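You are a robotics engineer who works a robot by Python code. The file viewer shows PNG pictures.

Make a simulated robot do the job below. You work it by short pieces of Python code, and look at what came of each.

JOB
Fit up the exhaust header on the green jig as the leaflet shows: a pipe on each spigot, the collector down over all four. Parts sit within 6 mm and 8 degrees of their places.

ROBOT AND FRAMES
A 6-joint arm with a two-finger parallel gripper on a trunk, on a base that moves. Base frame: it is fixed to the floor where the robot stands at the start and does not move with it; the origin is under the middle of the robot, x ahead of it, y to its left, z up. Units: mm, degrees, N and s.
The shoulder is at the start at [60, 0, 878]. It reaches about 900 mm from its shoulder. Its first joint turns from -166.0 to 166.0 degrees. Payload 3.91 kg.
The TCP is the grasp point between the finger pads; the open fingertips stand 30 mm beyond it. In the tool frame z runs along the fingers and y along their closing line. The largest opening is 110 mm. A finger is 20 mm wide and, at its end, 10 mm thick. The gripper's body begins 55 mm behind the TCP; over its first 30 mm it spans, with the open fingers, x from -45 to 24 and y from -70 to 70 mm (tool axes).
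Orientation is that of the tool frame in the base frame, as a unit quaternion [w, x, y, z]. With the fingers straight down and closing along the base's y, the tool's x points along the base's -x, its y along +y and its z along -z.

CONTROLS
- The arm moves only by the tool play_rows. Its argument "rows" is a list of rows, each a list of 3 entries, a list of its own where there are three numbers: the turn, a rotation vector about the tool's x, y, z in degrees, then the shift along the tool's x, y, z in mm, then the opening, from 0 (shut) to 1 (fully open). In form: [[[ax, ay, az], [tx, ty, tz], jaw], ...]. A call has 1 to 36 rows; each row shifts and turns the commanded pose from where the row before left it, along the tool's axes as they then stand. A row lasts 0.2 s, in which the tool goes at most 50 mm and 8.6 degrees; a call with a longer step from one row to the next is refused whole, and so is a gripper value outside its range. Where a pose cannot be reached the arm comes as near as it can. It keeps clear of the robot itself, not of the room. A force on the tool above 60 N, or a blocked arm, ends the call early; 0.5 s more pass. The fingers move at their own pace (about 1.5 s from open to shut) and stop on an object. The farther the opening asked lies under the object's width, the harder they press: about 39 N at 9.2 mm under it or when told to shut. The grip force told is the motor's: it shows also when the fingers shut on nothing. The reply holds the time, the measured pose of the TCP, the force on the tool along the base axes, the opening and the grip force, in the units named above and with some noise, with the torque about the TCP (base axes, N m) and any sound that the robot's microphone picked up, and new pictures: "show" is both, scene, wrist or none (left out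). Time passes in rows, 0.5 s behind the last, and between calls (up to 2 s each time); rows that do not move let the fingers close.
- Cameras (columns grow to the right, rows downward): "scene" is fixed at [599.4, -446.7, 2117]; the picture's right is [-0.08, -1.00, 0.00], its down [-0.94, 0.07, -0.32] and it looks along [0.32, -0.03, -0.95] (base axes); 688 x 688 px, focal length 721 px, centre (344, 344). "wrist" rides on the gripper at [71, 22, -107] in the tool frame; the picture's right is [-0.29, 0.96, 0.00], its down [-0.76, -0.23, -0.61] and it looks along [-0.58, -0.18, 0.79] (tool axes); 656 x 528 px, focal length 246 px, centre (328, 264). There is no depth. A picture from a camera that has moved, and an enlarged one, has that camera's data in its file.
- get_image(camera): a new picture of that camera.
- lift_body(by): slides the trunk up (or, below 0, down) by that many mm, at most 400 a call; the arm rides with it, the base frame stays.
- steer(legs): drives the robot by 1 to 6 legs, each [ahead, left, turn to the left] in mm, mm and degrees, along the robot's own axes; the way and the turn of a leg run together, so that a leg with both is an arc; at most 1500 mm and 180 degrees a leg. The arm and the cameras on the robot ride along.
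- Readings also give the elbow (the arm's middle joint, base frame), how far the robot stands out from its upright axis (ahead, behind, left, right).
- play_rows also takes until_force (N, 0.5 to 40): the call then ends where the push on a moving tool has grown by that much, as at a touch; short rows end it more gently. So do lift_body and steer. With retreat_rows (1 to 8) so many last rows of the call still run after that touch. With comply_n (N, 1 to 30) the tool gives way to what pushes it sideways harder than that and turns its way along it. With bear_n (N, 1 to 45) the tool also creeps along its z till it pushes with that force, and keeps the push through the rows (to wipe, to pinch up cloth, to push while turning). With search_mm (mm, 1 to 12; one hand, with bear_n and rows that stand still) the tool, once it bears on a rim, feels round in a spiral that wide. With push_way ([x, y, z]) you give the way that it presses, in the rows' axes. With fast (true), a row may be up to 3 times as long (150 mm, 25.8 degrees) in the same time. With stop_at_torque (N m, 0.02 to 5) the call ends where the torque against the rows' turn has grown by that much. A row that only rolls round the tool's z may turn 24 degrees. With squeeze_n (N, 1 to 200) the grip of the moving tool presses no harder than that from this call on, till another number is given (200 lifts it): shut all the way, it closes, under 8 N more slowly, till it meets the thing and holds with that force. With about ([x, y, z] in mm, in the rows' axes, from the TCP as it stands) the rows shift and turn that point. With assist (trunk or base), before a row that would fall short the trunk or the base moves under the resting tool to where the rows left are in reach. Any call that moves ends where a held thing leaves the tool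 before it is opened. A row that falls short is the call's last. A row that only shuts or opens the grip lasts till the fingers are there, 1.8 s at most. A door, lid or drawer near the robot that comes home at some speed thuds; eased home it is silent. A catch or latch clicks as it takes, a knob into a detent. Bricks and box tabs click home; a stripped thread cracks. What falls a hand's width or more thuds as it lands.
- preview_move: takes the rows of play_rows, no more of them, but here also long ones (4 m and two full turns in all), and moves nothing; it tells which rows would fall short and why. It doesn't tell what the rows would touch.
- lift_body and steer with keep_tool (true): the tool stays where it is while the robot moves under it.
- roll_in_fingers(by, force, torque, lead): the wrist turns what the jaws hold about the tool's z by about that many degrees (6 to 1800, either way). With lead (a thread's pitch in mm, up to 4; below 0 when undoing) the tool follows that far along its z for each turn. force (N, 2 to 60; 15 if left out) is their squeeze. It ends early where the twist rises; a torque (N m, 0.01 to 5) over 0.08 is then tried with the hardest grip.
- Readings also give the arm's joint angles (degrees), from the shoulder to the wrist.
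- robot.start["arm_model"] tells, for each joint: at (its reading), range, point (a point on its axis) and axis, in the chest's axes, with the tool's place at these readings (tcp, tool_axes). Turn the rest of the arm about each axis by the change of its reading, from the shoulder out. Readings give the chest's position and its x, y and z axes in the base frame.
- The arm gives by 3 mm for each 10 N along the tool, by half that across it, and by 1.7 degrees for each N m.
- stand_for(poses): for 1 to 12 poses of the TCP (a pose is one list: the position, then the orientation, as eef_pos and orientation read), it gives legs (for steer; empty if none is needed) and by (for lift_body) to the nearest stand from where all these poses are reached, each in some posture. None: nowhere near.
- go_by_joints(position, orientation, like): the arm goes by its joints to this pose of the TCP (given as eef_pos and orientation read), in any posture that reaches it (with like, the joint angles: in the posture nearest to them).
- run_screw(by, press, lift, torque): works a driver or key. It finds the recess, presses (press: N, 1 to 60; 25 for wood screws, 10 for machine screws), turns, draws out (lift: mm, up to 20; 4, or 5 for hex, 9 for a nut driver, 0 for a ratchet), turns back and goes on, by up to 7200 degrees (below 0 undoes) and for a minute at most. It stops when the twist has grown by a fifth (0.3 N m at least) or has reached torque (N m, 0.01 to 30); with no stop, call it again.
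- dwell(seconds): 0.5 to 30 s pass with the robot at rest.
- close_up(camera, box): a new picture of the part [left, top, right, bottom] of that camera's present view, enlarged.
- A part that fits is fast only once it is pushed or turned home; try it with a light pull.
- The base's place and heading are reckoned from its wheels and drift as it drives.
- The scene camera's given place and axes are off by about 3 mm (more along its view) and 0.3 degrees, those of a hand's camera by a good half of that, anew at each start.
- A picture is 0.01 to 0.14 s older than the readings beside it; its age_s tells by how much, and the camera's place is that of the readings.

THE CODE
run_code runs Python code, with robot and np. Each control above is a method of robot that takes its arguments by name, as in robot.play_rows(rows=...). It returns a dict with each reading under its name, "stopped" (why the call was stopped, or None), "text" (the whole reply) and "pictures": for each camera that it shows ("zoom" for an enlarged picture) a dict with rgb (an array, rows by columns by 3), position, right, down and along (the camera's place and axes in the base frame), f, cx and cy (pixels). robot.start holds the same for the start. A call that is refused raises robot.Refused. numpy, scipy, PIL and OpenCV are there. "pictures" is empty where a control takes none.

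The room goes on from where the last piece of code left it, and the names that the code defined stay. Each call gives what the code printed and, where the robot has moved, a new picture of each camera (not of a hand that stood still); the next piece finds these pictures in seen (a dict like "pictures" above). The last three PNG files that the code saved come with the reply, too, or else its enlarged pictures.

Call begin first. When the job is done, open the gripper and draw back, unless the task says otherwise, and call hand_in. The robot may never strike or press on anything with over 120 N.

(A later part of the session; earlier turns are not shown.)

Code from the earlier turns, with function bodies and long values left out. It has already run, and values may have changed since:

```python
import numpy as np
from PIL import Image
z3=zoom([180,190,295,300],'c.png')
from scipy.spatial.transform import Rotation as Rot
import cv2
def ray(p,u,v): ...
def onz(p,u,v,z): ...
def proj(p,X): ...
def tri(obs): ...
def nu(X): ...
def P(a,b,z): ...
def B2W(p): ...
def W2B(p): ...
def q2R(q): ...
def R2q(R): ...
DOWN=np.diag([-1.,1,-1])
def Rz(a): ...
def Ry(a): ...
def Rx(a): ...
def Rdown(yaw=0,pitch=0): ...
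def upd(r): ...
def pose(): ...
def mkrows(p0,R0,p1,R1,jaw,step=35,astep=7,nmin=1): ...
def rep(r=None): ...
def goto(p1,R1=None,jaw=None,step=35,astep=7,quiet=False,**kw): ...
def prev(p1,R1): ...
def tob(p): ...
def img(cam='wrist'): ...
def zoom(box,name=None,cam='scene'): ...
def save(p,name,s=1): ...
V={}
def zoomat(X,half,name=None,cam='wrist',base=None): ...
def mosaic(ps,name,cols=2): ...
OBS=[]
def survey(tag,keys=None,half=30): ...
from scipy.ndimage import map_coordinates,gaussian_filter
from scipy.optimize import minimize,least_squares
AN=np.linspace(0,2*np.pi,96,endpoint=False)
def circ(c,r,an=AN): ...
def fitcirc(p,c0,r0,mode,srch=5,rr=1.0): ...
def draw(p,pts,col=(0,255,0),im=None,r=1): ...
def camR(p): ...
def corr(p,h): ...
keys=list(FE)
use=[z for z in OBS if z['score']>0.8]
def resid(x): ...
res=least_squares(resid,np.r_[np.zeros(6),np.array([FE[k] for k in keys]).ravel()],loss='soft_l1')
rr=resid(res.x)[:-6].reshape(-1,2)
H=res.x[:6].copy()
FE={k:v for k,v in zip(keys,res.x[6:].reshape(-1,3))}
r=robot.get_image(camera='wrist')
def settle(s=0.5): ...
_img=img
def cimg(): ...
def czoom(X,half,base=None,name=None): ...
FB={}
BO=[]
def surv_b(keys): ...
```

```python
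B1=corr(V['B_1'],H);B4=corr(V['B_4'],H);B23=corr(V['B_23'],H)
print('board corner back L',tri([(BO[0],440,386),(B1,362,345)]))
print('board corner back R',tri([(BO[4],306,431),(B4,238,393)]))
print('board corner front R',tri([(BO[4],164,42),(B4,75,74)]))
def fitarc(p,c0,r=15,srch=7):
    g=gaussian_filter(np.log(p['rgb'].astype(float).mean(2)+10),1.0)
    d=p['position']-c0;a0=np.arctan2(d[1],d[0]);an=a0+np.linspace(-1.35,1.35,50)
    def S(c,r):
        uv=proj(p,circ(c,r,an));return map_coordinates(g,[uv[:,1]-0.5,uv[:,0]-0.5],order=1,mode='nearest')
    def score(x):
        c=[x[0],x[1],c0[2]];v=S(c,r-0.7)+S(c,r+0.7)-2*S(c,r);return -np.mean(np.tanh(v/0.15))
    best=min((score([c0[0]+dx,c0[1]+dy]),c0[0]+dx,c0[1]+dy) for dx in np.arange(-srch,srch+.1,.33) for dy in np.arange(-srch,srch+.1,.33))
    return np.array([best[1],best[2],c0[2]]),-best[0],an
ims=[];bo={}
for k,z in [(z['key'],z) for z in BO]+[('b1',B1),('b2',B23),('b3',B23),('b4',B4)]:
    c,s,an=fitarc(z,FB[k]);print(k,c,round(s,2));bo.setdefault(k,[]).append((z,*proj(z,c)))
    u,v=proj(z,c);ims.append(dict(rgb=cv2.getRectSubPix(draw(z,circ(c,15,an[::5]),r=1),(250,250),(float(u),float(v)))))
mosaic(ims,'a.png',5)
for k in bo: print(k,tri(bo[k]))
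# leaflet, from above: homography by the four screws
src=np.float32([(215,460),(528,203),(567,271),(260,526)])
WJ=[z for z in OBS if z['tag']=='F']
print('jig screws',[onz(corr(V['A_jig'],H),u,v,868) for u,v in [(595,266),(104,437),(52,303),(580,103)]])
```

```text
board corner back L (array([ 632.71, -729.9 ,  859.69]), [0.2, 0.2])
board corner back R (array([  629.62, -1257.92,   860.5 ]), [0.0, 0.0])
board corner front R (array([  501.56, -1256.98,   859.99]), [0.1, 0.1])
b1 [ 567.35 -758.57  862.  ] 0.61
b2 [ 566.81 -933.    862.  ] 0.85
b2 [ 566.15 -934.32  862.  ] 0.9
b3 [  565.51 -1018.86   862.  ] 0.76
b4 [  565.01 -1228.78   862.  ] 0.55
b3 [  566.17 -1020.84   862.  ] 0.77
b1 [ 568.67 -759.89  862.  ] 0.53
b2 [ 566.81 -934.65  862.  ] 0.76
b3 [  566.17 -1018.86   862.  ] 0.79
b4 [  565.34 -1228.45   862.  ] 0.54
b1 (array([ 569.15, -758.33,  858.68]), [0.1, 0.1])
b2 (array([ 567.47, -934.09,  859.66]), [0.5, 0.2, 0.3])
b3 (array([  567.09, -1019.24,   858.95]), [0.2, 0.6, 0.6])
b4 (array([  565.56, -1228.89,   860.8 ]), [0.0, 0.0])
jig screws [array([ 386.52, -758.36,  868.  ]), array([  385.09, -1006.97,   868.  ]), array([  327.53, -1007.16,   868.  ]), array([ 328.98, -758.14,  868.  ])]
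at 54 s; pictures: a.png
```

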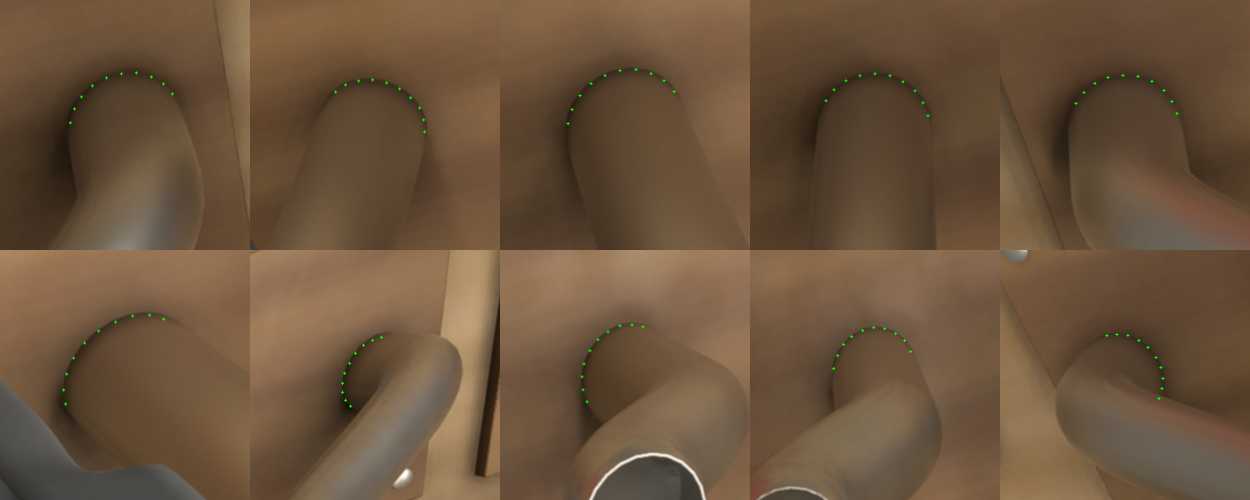

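```python
def circ3(c,nrm,r,an=AN):
    nrm=np.asarray(nrm,float)/np.linalg.norm(nrm);a=np.cross([0,1,0],nrm);a/=np.linalg.norm(a);b=np.cross(nrm,a)
    return np.asarray(c)+r*(np.outer(np.cos(an),a)+np.outer(np.sin(an),b))
def rimpts(p,c,r,nrm=(0,0,1),w=1.2):
    g=gaussian_filter(np.log(p['rgb'].astype(float).mean(2)+10),1.0)
    drs=np.arange(-w,w+.01,0.05);P3=np.array([circ3(c,nrm,r+d) for d in drs])
    def S(dd):
        uv=proj(p,np.array([circ3(c,nrm,r+d+dd) for d in drs]));return map_coordinates(g,[uv[...,1]-0.5,uv[...,0]-0.5],order=1,mode='nearest')
    v=2*S(0)-S(-0.8)-S(0.8);i=v.argmax(0);ok=v.max(0)>0.15
    return proj(p,P3[i,np.arange(len(AN))])[ok]
def fittilt(views,c0):
    # views: list of (picture, rim pixels); each view may shift a little
    def f(x):
        nrm=np.array([x[3],x[4],1]);nrm/=np.linalg.norm(nrm);out=[]
        for i,(p,uv) in enumerate(views):
            c=x[:3]+x[6+3*i:9+3*i]
            D=p['along']+np.outer((uv[:,0]-p['cx'])/p['f'],p['right'])+np.outer((uv[:,1]-p['cy'])/p['f'],p['down'])
            X=p['position']+D*(((c-p['position'])@nrm)/(D@nrm))[:,None]
            out+=list((np.linalg.norm(X-c,axis=1)-x[5])/0.15)
        return np.r_[out,x[6:]/0.6]
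    s=least_squares(f,np.r_[c0,0,0,14.6,np.zeros(3*len(views))],loss='soft_l1')
    return s.x[:3],s.x[3:5],s.x[5]
for k in ('t1','t2','t3','t4'):
    vs=[(corr(z,H),rimpts(z,z['c'],z['rad'])) for z in OBS if z['key']==k]
    c,t,rad=fittilt(vs,FE[k]);print(k,c,np.degrees(t),rad)
src=np.float32([(215,460),(528,203),(567,271),(260,526)])
s=3.
dst=np.float32([(-124.4,28.8),(124.4,28.8),(124.4,-28.8),(-124.4,-28.8)])*[s,-s]+[450,350]
Hm=cv2.getPerspectiveTransform(src,dst.astype(np.float32))
im=cv2.warpPerspective(z3['rgb'],Hm,(900,520),flags=cv2.INTER_CUBIC)
for x in range(-120,121,30): cv2.line(im,(int(450+x*s),345),(int(450+x*s),355),(255,0,0),1)
for y in range(0,100,10): cv2.line(im,(445,int(350-y*s)),(455,int(350-y*s)),(255,0,0),1)
Image.fromarray(im).resize((1500,867),Image.LANCZOS).save('a.png')
zz=[z for z in OBS if z['tag']=='I' and z['key']=='s1'][0];zz=corr(zz,H)
im=zz['rgb'].copy()
c=FE['s1']
for dz,rad,col in [(0,11.4,(0,255,0)),(-6,13.8,(255,0,0)),(-30,13.8,(0,0,255))]:
    draw(zz,circ(c+[0,0,dz],rad)[::3],col,im,1)
Image.fromarray(im).resize((1312,1056),Image.LANCZOS).save('b.png')
```

```text
t1 [ 605.83 -857.84 1046.35] [ 1.45 -2.28] 14.66127150823106
t2 [ 567.72 -965.21 1050.61] [0.15 0.04] 14.595422627585394
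t3 [  567.27 -1049.86  1050.15] [0.35 0.01] 14.673331404120352
t4 [  604.49 -1130.22  1045.54] [1.56 2.52] 14.721637589567774
at 54 s; pictures: a.png, b.png
```

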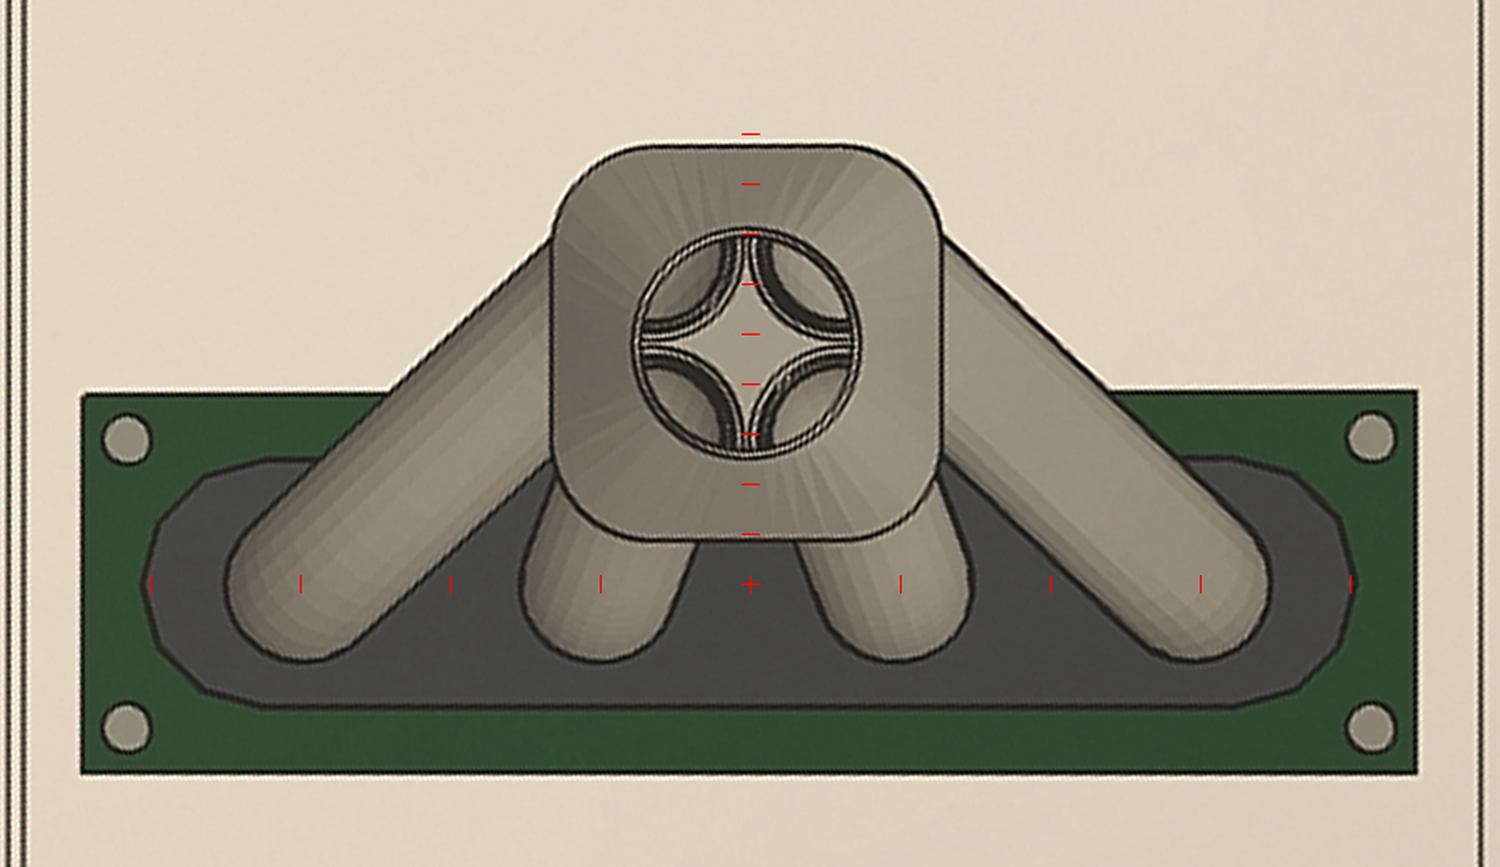

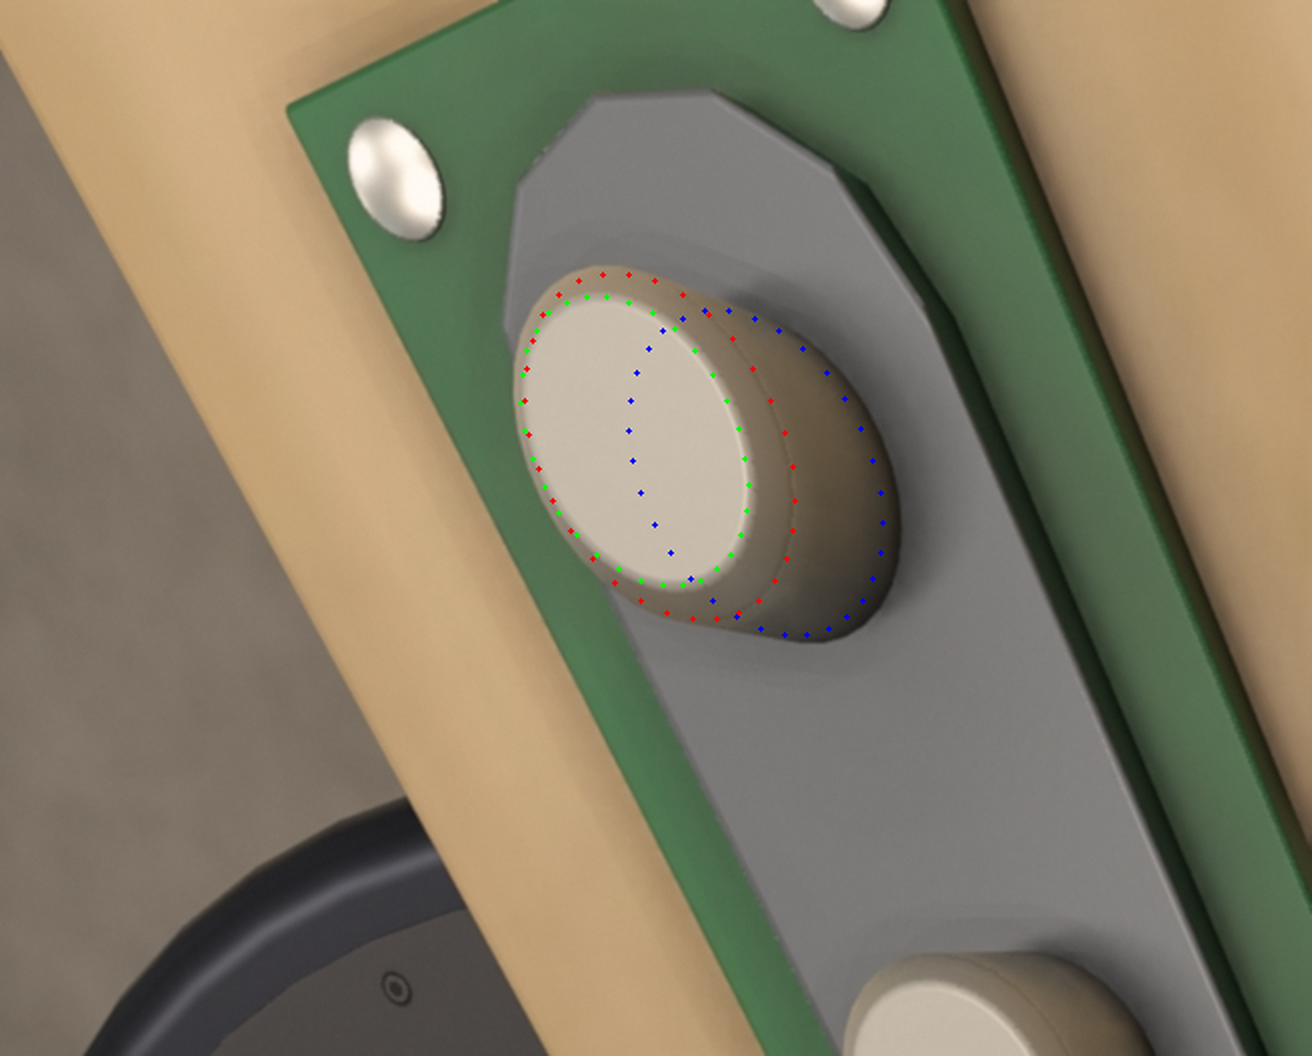

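```python
goto([430,-1330,1180],Rdown(0));settle()
SC=_img('scene')
so=[]
approx={'s1':(297.3,485.2),'s2':(323.6,460.3),'s3':(349.2,436.2),'s4':(374.5,412.2),'t1':(215.5,330.5),'t2':(282,302),'t3':(320.7,268.6),'t4':(341,224.3)}
for k,(u,v) in approx.items():
    z=zoom([u-57,v-57,u+57,v+57]);c0=onz(SC,u,v,FE[k][2])
    c,rad,s=fitcirc(z,c0,14.6 if k[0]=='t' else 11.4,'ridge' if k[0]=='t' else 'edge',srch=3,rr=0.5)
    print(k,c,rad,s,c-FE[k]);so.append((z,proj(z,c),FE[k]))
def fs(h):
    return np.r_[np.concatenate([(proj(corr(z,h),X)-uv)*1200/z['f']/0.4 for z,uv,X in so]),h[:3]/20,h[3:]/0.6]
s=least_squares(fs,np.zeros(6));HS=s.x;print(HS,(fs(HS)[:-6]*0.4).reshape(-1,2))
SCc=corr(SC,HS)
def szoom(X,half,name=None):
    c=proj(SCc,X);hw=max(57,half*SCc['f']/((np.asarray(X)-SCc['position'])@SCc['along']))
    l=np.clip(c[0]-hw,0,688-2*hw);t=np.clip(c[1]-hw,0,688-2*hw)
    return corr(zoom([round(l),round(t),round(l)+round(2*hw),round(t)+round(2*hw)],name),HS)
X,e=tri([(SCc,291,243),(corr(V['B'],H),335,207)]);print(X,e)
o,d=ray(SCc,209,93);print(o+d*(X[1]-o[1])/d[1])
wb=cimg();save(wb,'a.png',2)
```

```text
t 55.8 p [  432.23 -1330.2   1181.7 ] yaw,pitch,roll [-0.15  0.04  0.11] F [-0.49 -0.12  0.  ] T [0.   0.02 0.03] w 109.9 gf 0.0 stop None
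    joint angles: [41.3, 36.6, 0.0, 47.7, 0.1, 95.7, -40.9] | joints allow a turn about the tool's z of: [210.0, -130.0]
s1 [ 352.63 -782.58  903.14] 11.29468760504846 0.9668065146998254 [-6.08 11.18 -0.  ]
s2 [ 352.23 -842.34  903.66] 11.305994849836582 0.9738157871850531 [-6.48 11.32 -0.  ]
s3 [ 351.81 -902.16  904.11] 11.338650740017652 0.9697646124399304 [-6.39 11.26  0.  ]
s4 [ 351.41 -961.94  904.35] 11.341622747562003 0.9607009390026805 [-6.51 11.31  0.  ]
t1 [ 599.83 -846.44 1046.14] 14.533940673909212 0.9998707303929405 [-5.96 11.27  0.  ]
t2 [ 561.35 -953.51 1050.21] 14.61064907351799 0.9997987511013157 [-6.6  11.69  0.  ]
t3 [  560.87 -1038.28  1050.5 ] 14.68036484413508 0.9985085069795593 [-6.28 11.64  0.  ]
t4 [  598.27 -1118.83  1045.68] 14.735062681546662 0.993133656507041 [-6.22 11.5   0.  ]
[  8.44 -10.56   3.43   0.06  -0.22   0.01] [[ 0.06  0.2 ]
 [-0.1  -0.13]
 [-0.05  0.02]
 [-0.07 -0.08]
 [ 0.12  0.32]
 [-0.11 -0.38]
 [ 0.06 -0.08]
 [ 0.09  0.13]]
[  661.43 -1064.62   985.27] [1.0, 1.0]
[  808.31 -1064.62  1251.94]
at 56 s; pictures: scene, wrist, a.png
```

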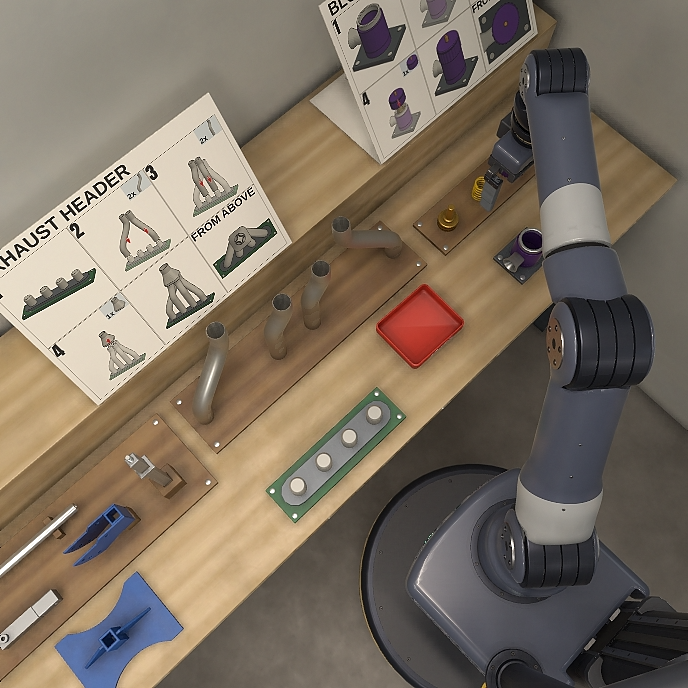

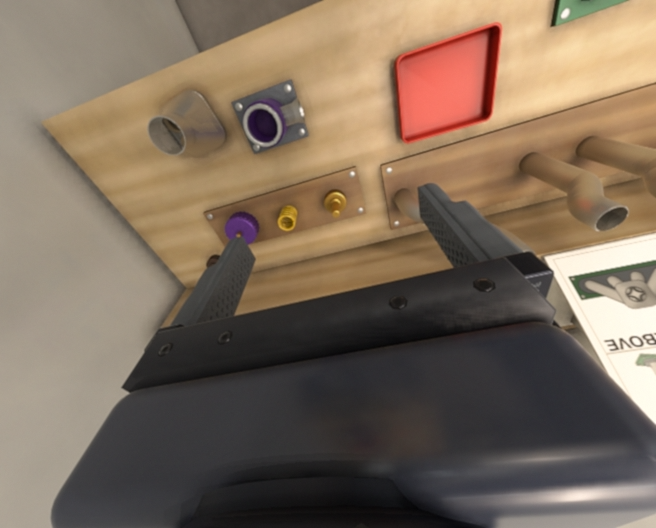

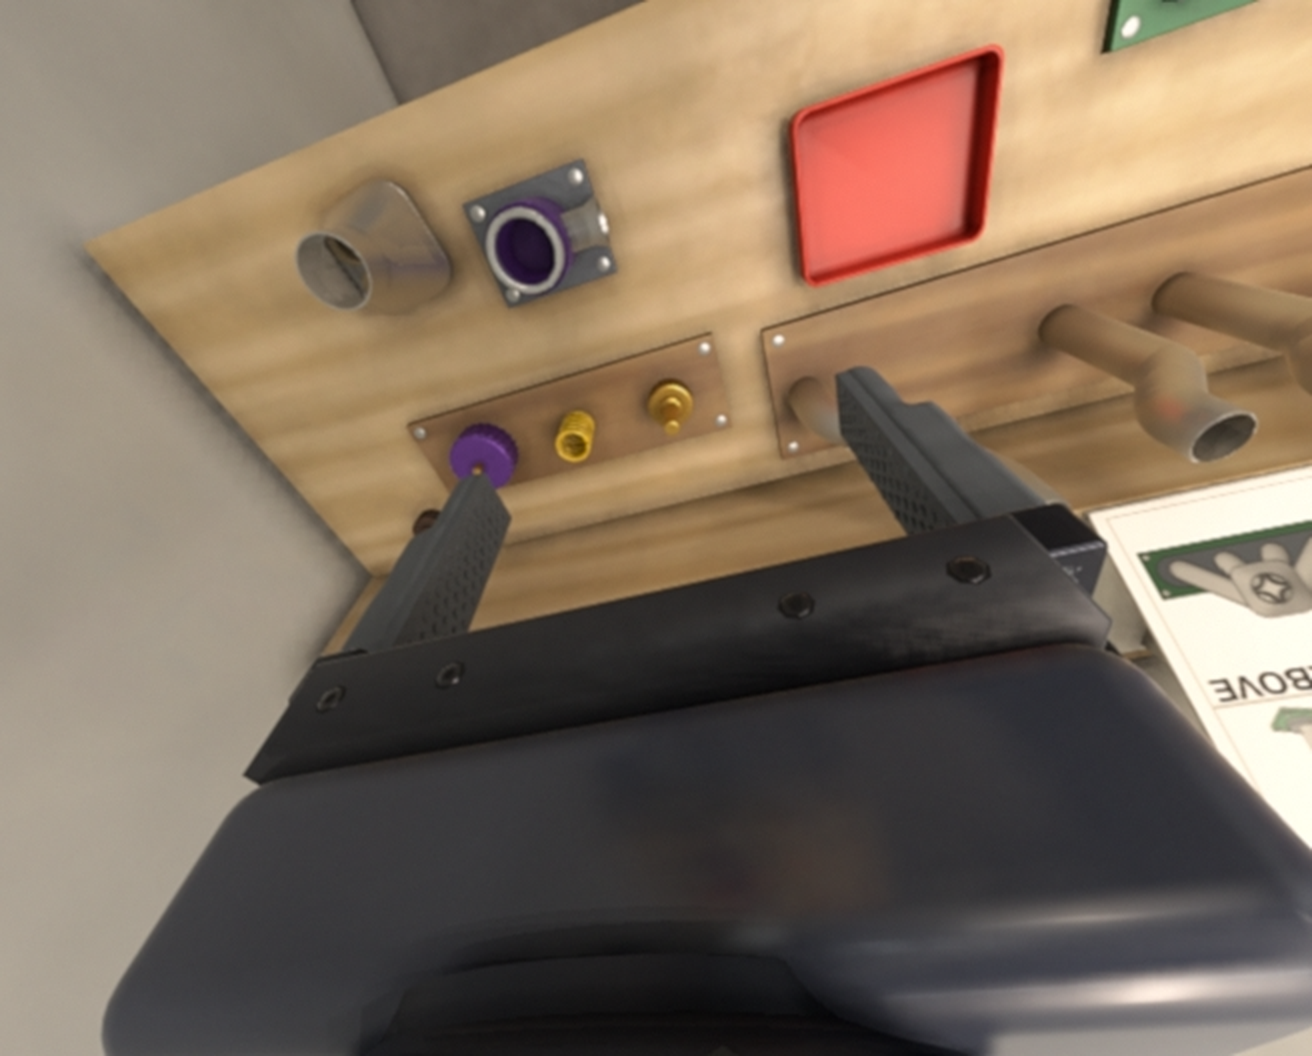

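```python
Xc,e=tri([(SCc,587.8,204.8),(wb,167,135)]);print(Xc,e)
goto([Xc[0]+22,Xc[1]+71,1120],Rdown(90));settle()
w1=cimg();zc1=czoom(Xc,50,w1,'a.png')
goto([Xc[0]+22,Xc[1]+71,1030],Rdown(90));settle()
w2=cimg();zc2=czoom(Xc,40,w2,'b.png')
```

```text
[  356.73 -1509.9    962.42] [0.2, 0.2]
t 59.3 p [  378.05 -1437.44  1120.4 ] yaw,pitch,roll [90.49  0.15 -0.06] F [-0.11  0.34  0.7 ] T [ 0.   -0.01 -0.02] w 109.9 gf 0.1 stop None
    joint angles: [53.0, 44.8, 0.0, 44.9, 0.1, 90.1, -143.1] | joints allow a turn about the tool's z of: [310.0, -30.0]
t 60.9 p [  378.55 -1438.88  1028.1 ] yaw,pitch,roll [89.77  0.05 -0.1 ] F [ 0.11 -0.34  0.5 ] T [-0.03  0.01  0.04] w 109.9 gf 0.0 stop None
    joint angles: [53.0, 48.5, 0.0, 54.5, 0.1, 77.0, -142.5] | joints allow a turn about the tool's z of: [310.0, -30.0]
at 61 s; pictures: scene, wrist, a.png, b.png
```

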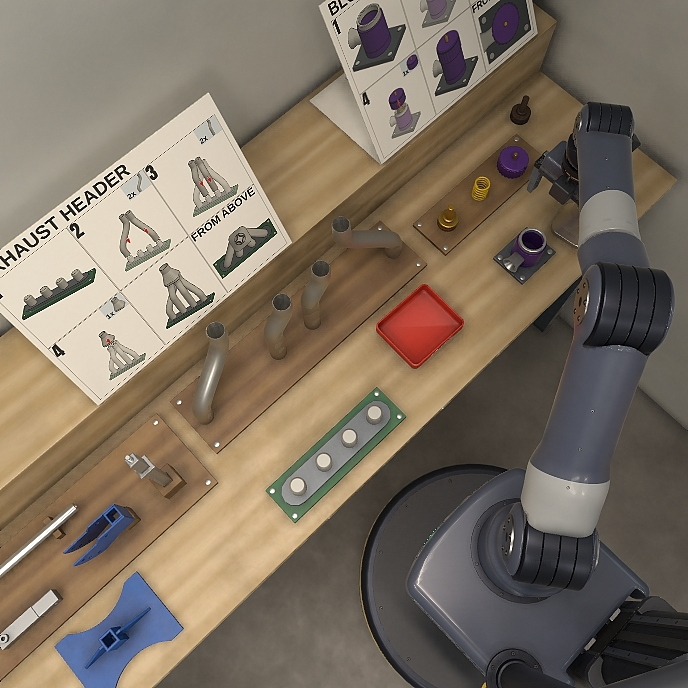

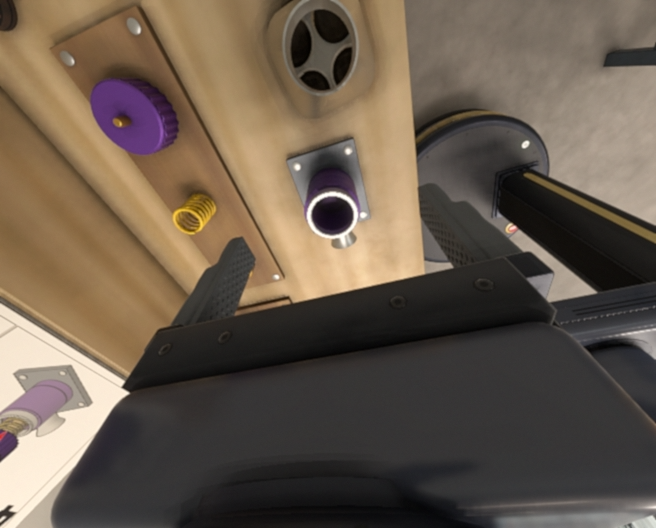

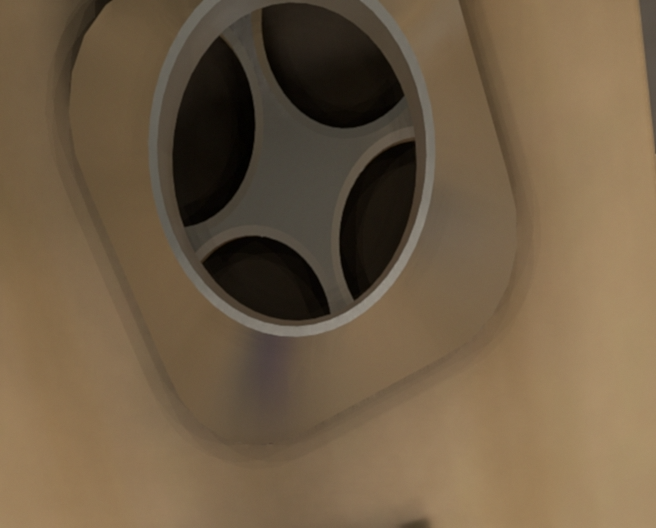

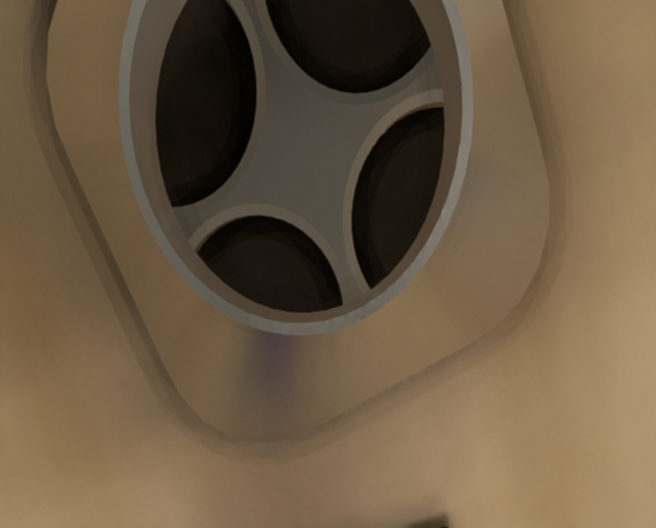

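```python
goto([400,-1400,1180],Rdown(45))
goto([420,-950,1180],Rdown(0));settle()
def cline(L,h1,h2,Rb=40,Ht=190,ds=2):
    a=np.arctan2(L,Ht-h1-h2);tl=Rb*np.tan(a/2);pts=[];tg=[]
    for z in np.arange(0,h1-tl,ds): pts.append([0,0,z]);tg.append([0,0,1])
    for t in np.linspace(0,a,14): pts.append([Rb-Rb*np.cos(t),0,h1-tl+Rb*np.sin(t)]);tg.append([np.sin(t),0,np.cos(t)])
    A=np.array(pts[-1]);Bq=np.array([L-(Rb-Rb*np.cos(a)),0,Ht-h2+tl-Rb*np.sin(a)])
    for s in np.linspace(0,1,int(np.linalg.norm(Bq-A)/ds))[1:-1]: pts.append(A+(Bq-A)*s);tg.append([np.sin(a),0,np.cos(a)])
    for t in np.linspace(a,0,14): pts.append([L-(Rb-Rb*np.cos(t)),0,Ht-h2+tl-Rb*np.sin(t)]);tg.append([np.sin(t),0,np.cos(t)])
    for z in np.arange(Ht-h2+tl+ds,Ht,ds): pts.append([L,0,z]);tg.append([0,0,1])
    pts.append([L,0,Ht]);tg.append([0,0,1])
    return np.array(pts,float),np.array(tg,float)
def sil(p,foot,R,cl,r=15):
    C=foot+cl[0]@R.T;T=cl[1]@R.T;v=C-p['position'];nn=np.cross(T,v);nn/=np.linalg.norm(nn,axis=1)[:,None]
    return np.vstack([C+r*nn,C-r*nn,circ3(C[0],T[0],r)[::4],circ3(C[-1],T[-1],r-.4)[::4]])
PP={1:(np.array([568.6,-758.6,860.7]),Rz(-69.4)@Ry(2.85)),4:(np.array([565.8,-1228.9,860.7]),Rz(68.6)@Ry(2.85)),
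    2:(np.array([567.4,-934.1,860.2]),Rz(-89.3)),3:(np.array([566.8,-1019.2,860.2]),Rz(-89.2))}
CL={1:cline(96.5,45,40),2:cline(31,95,40)};CL[4]=CL[1];CL[3]=CL[2]
goto([330,-930,1130],Rdown(0,35));settle()
w=cimg();za=czoom([580,-810,950],130,w);zb=czoom([570,-990,950],130,w)
ims=[]
for z in (za,zb):
    im=z['rgb'].copy()
    for k in PP: draw(z,sil(z,*PP[k],CL[k])[::2],im=im,r=1)
    ims.append(dict(rgb=im))
mosaic(ims+[za,zb],'a.png')
```

```text
t 63.4 p [  401.02 -1401.32  1180.9 ] yaw,pitch,roll [45.02 -0.09  0.24] F [-0.46  1.02 -0.3 ] T [ 0.   -0.01  0.03] w 109.9 gf 0.0 stop None
    joint angles: [48.7, 42.2, 0.0, 39.0, -0.2, 98.9, -93.4] | joints allow a turn about the tool's z of: [260.0, -70.0]
t 67.1 p [ 419.91 -951.18 1178.7 ] yaw,pitch,roll [-0.04 -0.04 -0.11] F [ 0.1  -0.99 -0.4 ] T [-0.05 -0.03  0.02] w 109.9 gf 0.0 stop None
    joint angles: [-4.4, 13.8, 0.0, 79.8, 0.0, 86.5, 4.8] | joints allow a turn about the tool's z of: [160.0, -170.0]
t 69.9 p [ 329.64 -928.21 1130.6 ] yaw,pitch,roll [-0.12 35.03  0.15] F [-0.7  -0.07  0.3 ] T [ 0.01 -0.01 -0.02] w 109.9 gf 0.1 stop None
    joint angles: [-16.3, -15.4, 0.0, 121.0, -14.4, 41.5, 24.9] | joints allow a turn about the tool's z of: [140.0, -190.0]
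at 70 s; pictures: scene, wrist, a.png
```

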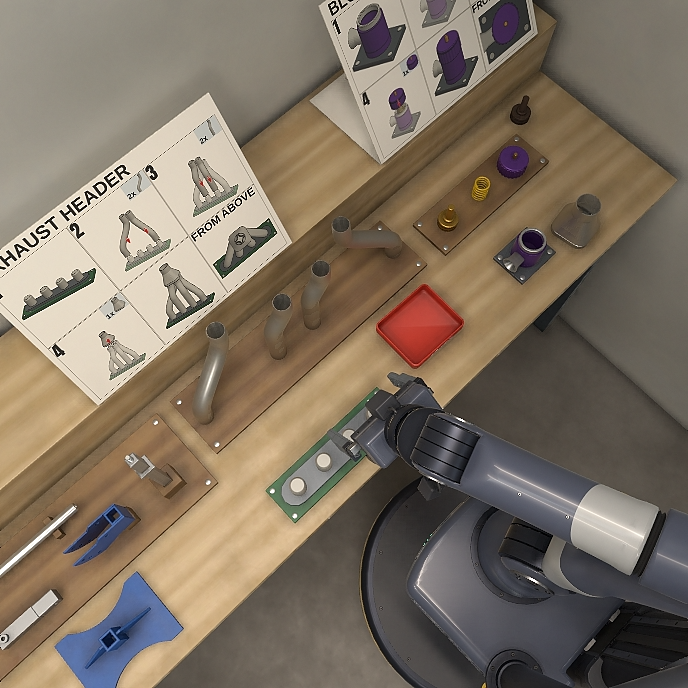

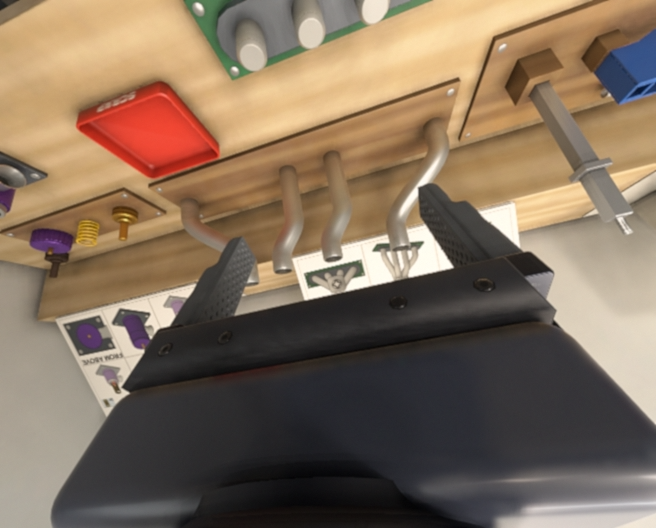

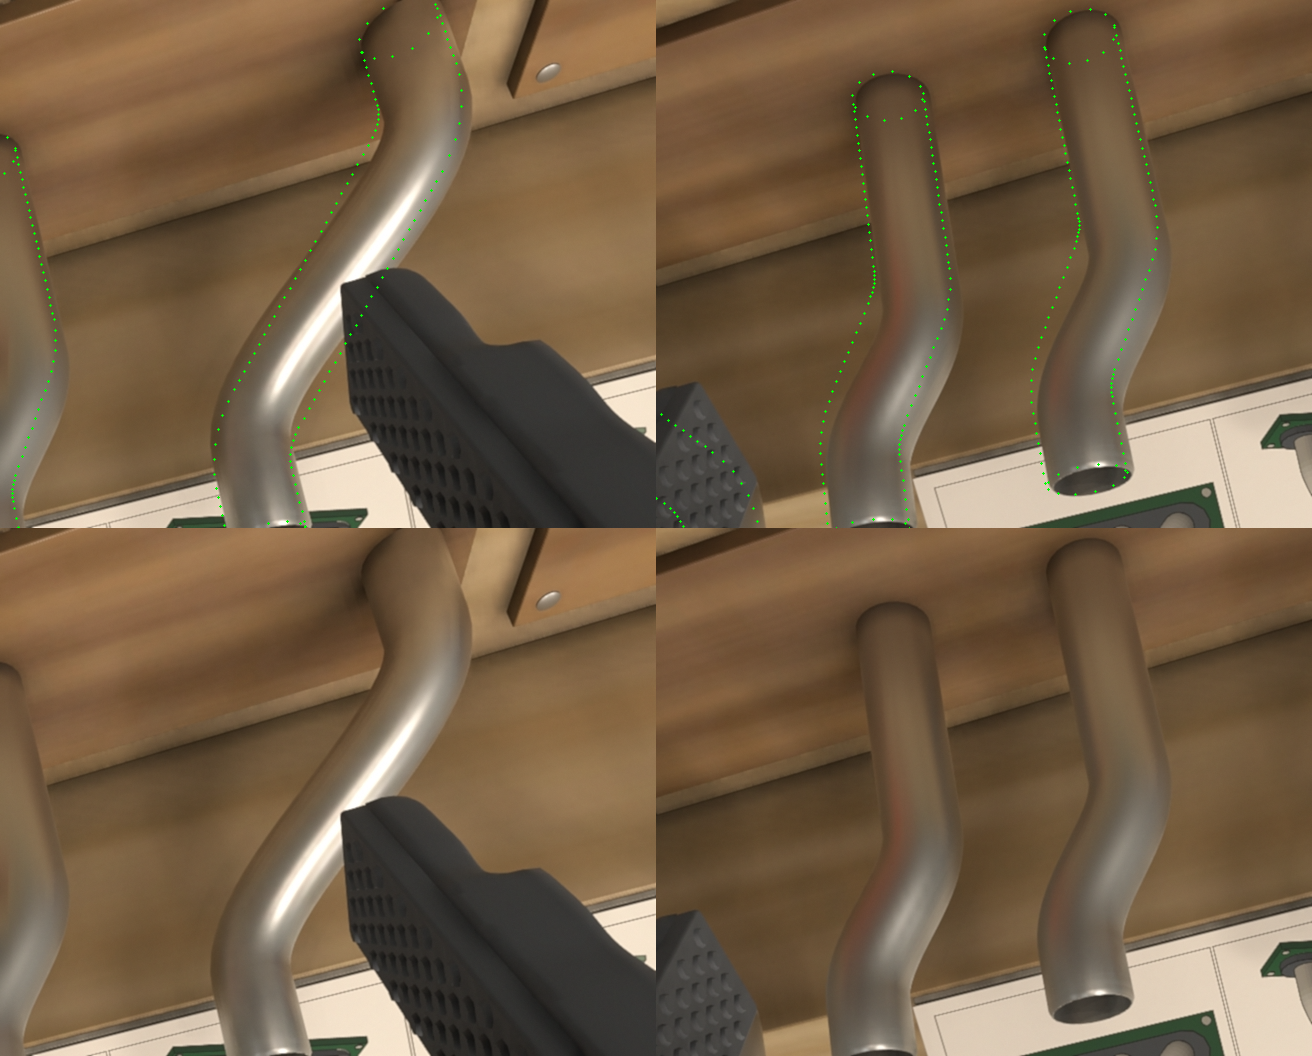

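```python
CL={1:cline(96.5,50,35),2:cline(31,108,32)};CL[4]=CL[1];CL[3]=CL[2]
ms=[]
for p in (BO[0],BO[2],BO[4],wb,w1,w2,w):
    tp,tR=p['tool'];m=np.r_[tR.T@(p['position']-tp),np.degrees(Rot.from_matrix(tR.T@camR(p)).as_rotvec())];ms.append(m);print(m)
print(np.mean(ms,0),np.std(ms,0))
def gripR(Rp): return Rp@DOWN     # tool x points to the foot
foot,Rp=PP[1];top=foot+Rp@[96.5,0,190];print(top)
goto([480,-880,1160],Rdown(-30))
goto(top+Rp@[-3,0,70],gripR(Rp),jaw=0.5);settle();rep()
w=cimg();z=czoom(top,45,w);im=draw(z,sil(z,foot,Rp,CL[1])[::1]);Image.fromarray(im).save('a.png')
tp,tR=w['tool'];print(tR.T@(w['position']-tp))
```

```text
[  73.82   20.89 -106.6   -25.92  -34.66  102.43]
[  72.72   21.66 -108.85  -25.87  -34.59  102.46]
[  70.98   22.67 -109.54  -25.74  -34.58  102.37]
[  72.73   21.   -109.24  -25.76  -34.56  102.46]
[  72.35   20.72 -107.64  -25.71  -34.63  102.36]
[  73.38   22.05 -107.94  -25.93  -34.62  102.37]
[  70.88   22.53 -109.02  -25.7   -34.65  102.43]
[  72.41   21.65 -108.41  -25.8   -34.61  102.41] [1.03 0.74 0.97 0.09 0.03 0.04]
[ 605.83 -857.66 1045.67]
t 72.9 p [ 479.39 -879.3  1160.6 ] yaw,pitch,roll [-29.66   0.32  -0.26] F [-0.22  0.05 -0.1 ] T [0.03 0.02 0.01] w 109.9 gf 0.0 stop None
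    joint angles: [-12.7, 25.1, 0.0, 68.4, -0.3, 86.5, 42.6] | joints allow a turn about the tool's z of: [130.0, -210.0]
t 74.7 p [ 606.36 -858.52 1116.1 ] yaw,pitch,roll [-69.68  -3.17  -0.15] F [ 0.51 -0.16 -0.2 ] T [0.01 0.02 0.01] w 55.4 gf 0.1 stop None
    joint angles: [-10.6, 48.6, 0.0, 39.1, 3.2, 92.8, 80.7] | joints allow a turn about the tool's z of: [90.0, -250.0]
t 75.2 p [ 606.34 -859.02 1115.2 ] yaw,pitch,roll [-69.57  -3.31  -0.06] F [ 0.17 -0.27  0.7 ] T [-0.01  0.01  0.04] w 55.4 gf 0.1 stop None
    mean force: [-0.04, -0.39, 0.0] | joint angles: [-10.6, 48.7, 0.0, 38.9, 3.2, 92.8, 80.7]
[  72.39   20.53 -108.63]
at 75 s; pictures: scene, wrist, a.png
```

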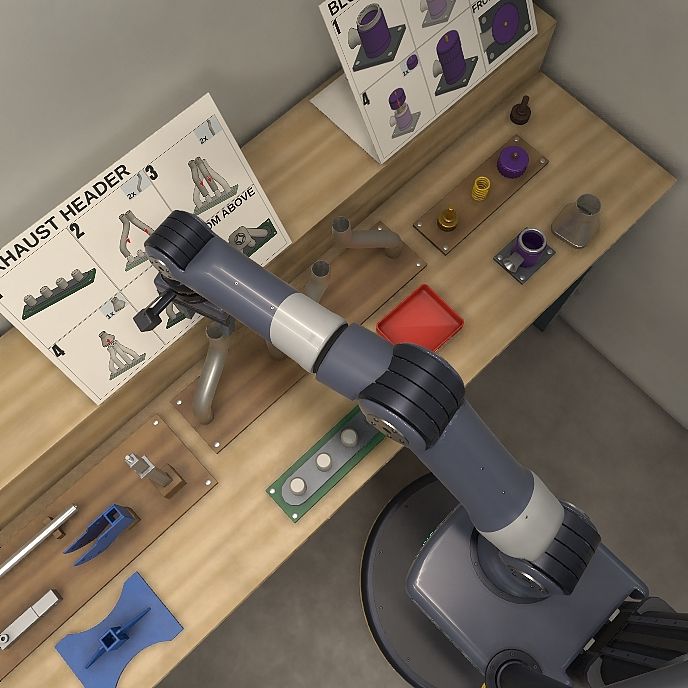

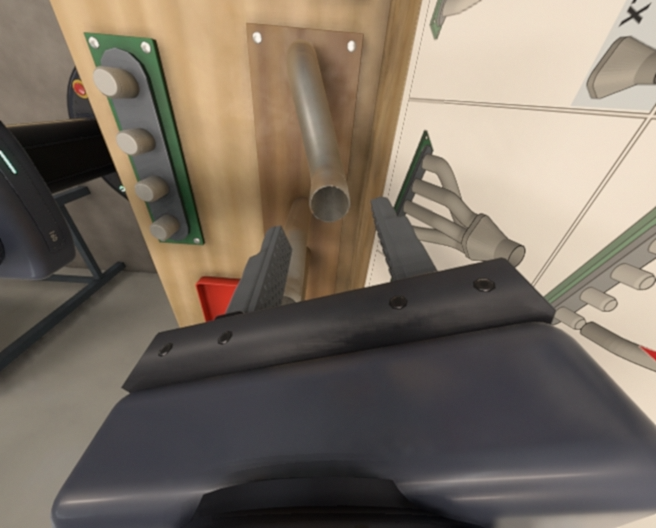

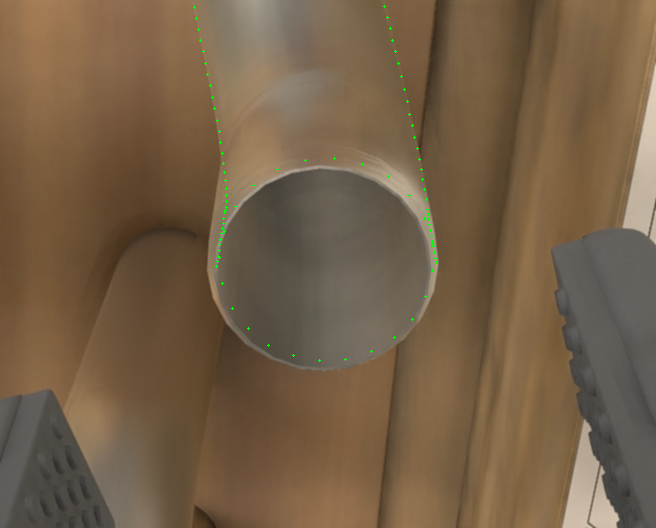

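```python
MP=np.array([72.2,21.4,-108.4]);MR=Rot.from_rotvec(np.radians([-25.8,-34.61,102.42])).as_matrix()
def intool(p):
    q=dict(p);q['position']=MP.copy();q['right'],q['down'],q['along']=MR.T;return q
def camtool(p):
    R=camR(p)@MR.T;return p['position']-R@MP,R
zf=zoom([250,175,410,300],None,'wrist');zt=intool(zf)
hw=55.4/2
pts=[[x,s*hw,zz] for s in(-1,1) for x in(-10,10) for zz in np.arange(-20,31,5)]+[[x,s*hw,30] for s in(-1,1) for x in np.arange(-10,11,2.5)]
im=draw(zt,pts,r=1);Image.fromarray(im).resize((1312,1056),Image.LANCZOS).save('a.png')
print(camtool(w)[0],w['tool'][0])
```

```text
[ 605.56 -859.36 1115.57] [ 606.34 -859.02 1115.2 ]
at 75 s; pictures: a.png
```

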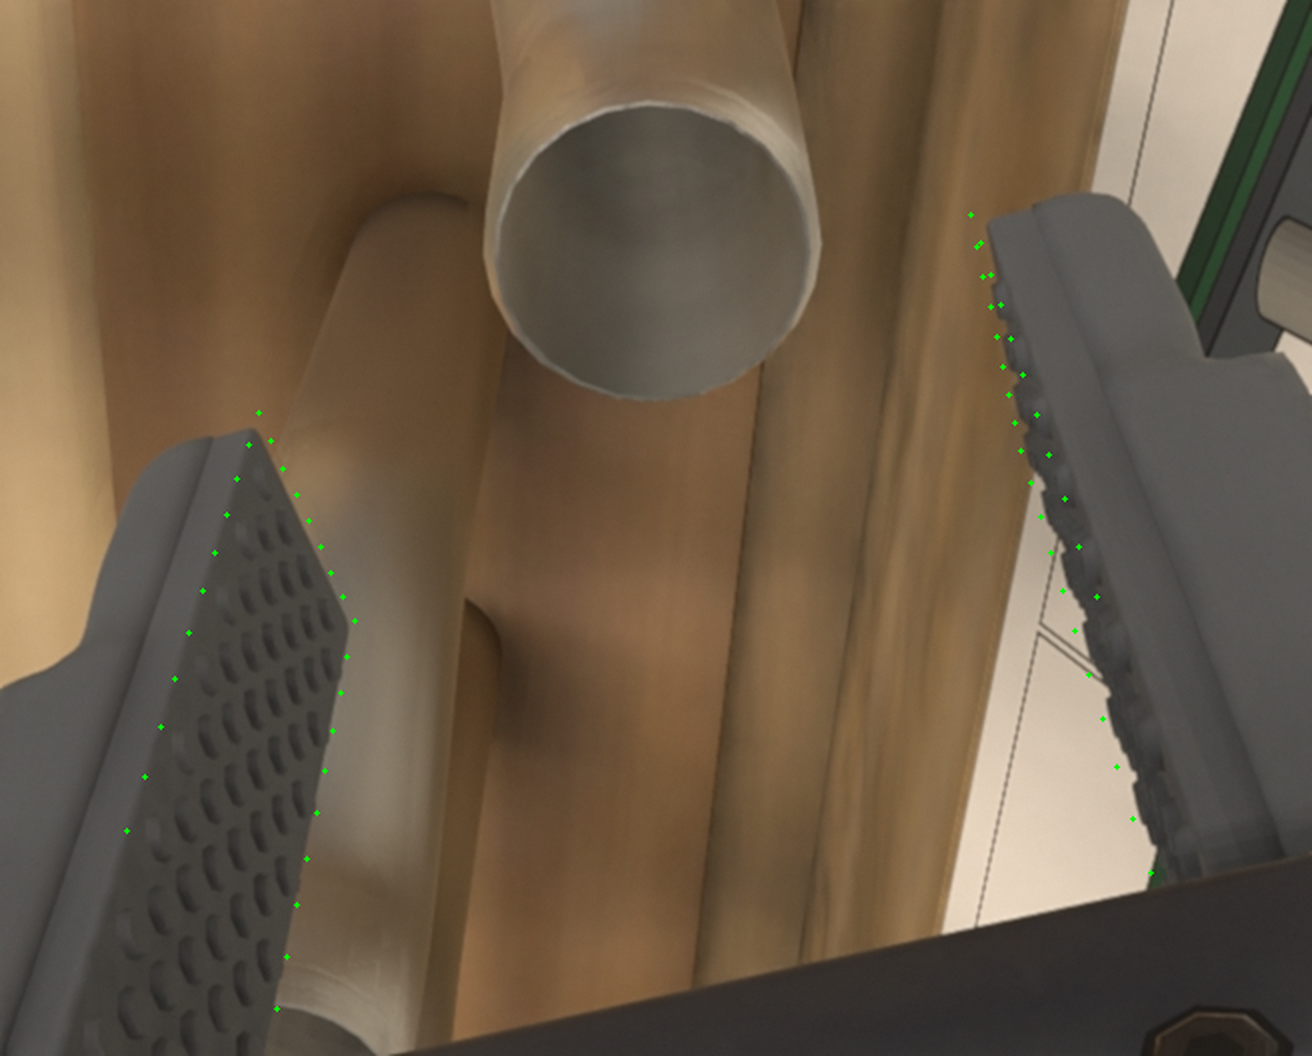

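```python
def fitrim(p,c0,nrm=(0,0,1),r=14.62,srch=3,freetilt=False,mode='ridge',an=AN):
    g=gaussian_filter(np.log(p['rgb'].astype(float).mean(2)+10),1.2)
    c0=np.asarray(c0,float);nrm=np.asarray(nrm,float)
    v=c0-p['position'];v/=np.linalg.norm(v);a=np.cross(v,p['down']);a/=np.linalg.norm(a);b=np.cross(v,a)
    def S(c,nn,r):
        uv=proj(p,circ3(c,nn,r,an));return map_coordinates(g,[uv[:,1]-0.5,uv[:,0]-0.5],order=1,mode='nearest')
    def un(x): return c0+x[0]*a+x[1]*b+x[2]*v*5, nrm+(np.array([x[3],x[4],0])*0.05 if len(x)>3 else 0)
    def score(x):
        c,nn=un(x)
        w=2*S(c,nn,r)-S(c,nn,r-.8)-S(c,nn,r+.8) if mode=='ridge' else S(c,nn,r-.4)-S(c,nn,r+.4)
        return -np.mean(np.tanh(w/0.4))
    G=np.arange(-srch,srch+.1,.4)
    x0=np.array(min((score([dx,dy,dz]),dx,dy,dz) for dx in G for dy in G for dz in(-.7,0,.7))[1:])
    if freetilt: x0=np.r_[x0,0,0]
    s=minimize(score,x0,method='Nelder-Mead',options=dict(initial_simplex=x0+np.vstack([np.zeros(len(x0)),0.3*np.eye(len(x0))]),xatol=.005,fatol=1e-5))
    c,nn=un(s.x);return c,nn/np.linalg.norm(nn),-s.fun
def rel(dt=(0,0,0),dr=(0,0,0),jaw=None,step=35,quiet=False,**kw):
    """shift in tool axes"""
    p0,R0=pose()
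    return goto(p0+R0@np.asarray(dt,float),R0@Rot.from_rotvec(np.radians(dr)).as_matrix(),jaw=jaw,step=step,quiet=quiet,**kw)
def tzoom(Xt,half,name=None):
    b=intool(_img('wrist'));z=zoomat(Xt,half,name,base=b);return intool(z),corr(z,H)
zt,zw=tzoom([-3,0,70],30)
c,nn,s=fitrim(zt,[-3,0,70],freetilt=True);print(c,np.degrees(nn[:2]),s)
c,nn,s=fitrim(zt,[-3,0,70]);print(c,s)
rel([c[0]+3,c[1],c[2]-36],step=15,until_force=4);settle()
zt,zw=tzoom([-3,0,36],30)
c,nn,s=fitrim(zt,[-3,0,36],freetilt=True);print(c,np.degrees(nn[:2]),s)
c,nn,s=fitrim(zt,[-3,0,36]);print(c,s)
Image.fromarray(draw(zt,circ3(c,nn,14.62)[::3])).save('a.png')
```

```text
[-0.74  1.   63.36] [ 4.69 -0.94] 0.7671107997260678
[-2.01  0.58 66.58] 0.7018096324237311
t 76.8 p [ 608.37 -857.97 1084.3 ] yaw,pitch,roll [-69.57  -3.31  -0.06] F [-0.51 -0.62  0.8 ] T [-0.03  0.03 -0.02] w 55.4 gf 0.1 stop None
    joint angles: [-10.8, 49.4, 0.0, 43.0, 3.2, 88.0, 80.5] | joints allow a turn about the tool's z of: [90.0, -250.0]
[-0.32  0.1  33.44] [ 3.71 -1.18] 0.7227320779847162
[-1.39 -0.33 35.81] 0.6523935595488554
at 77 s; pictures: scene, wrist, a.png
```

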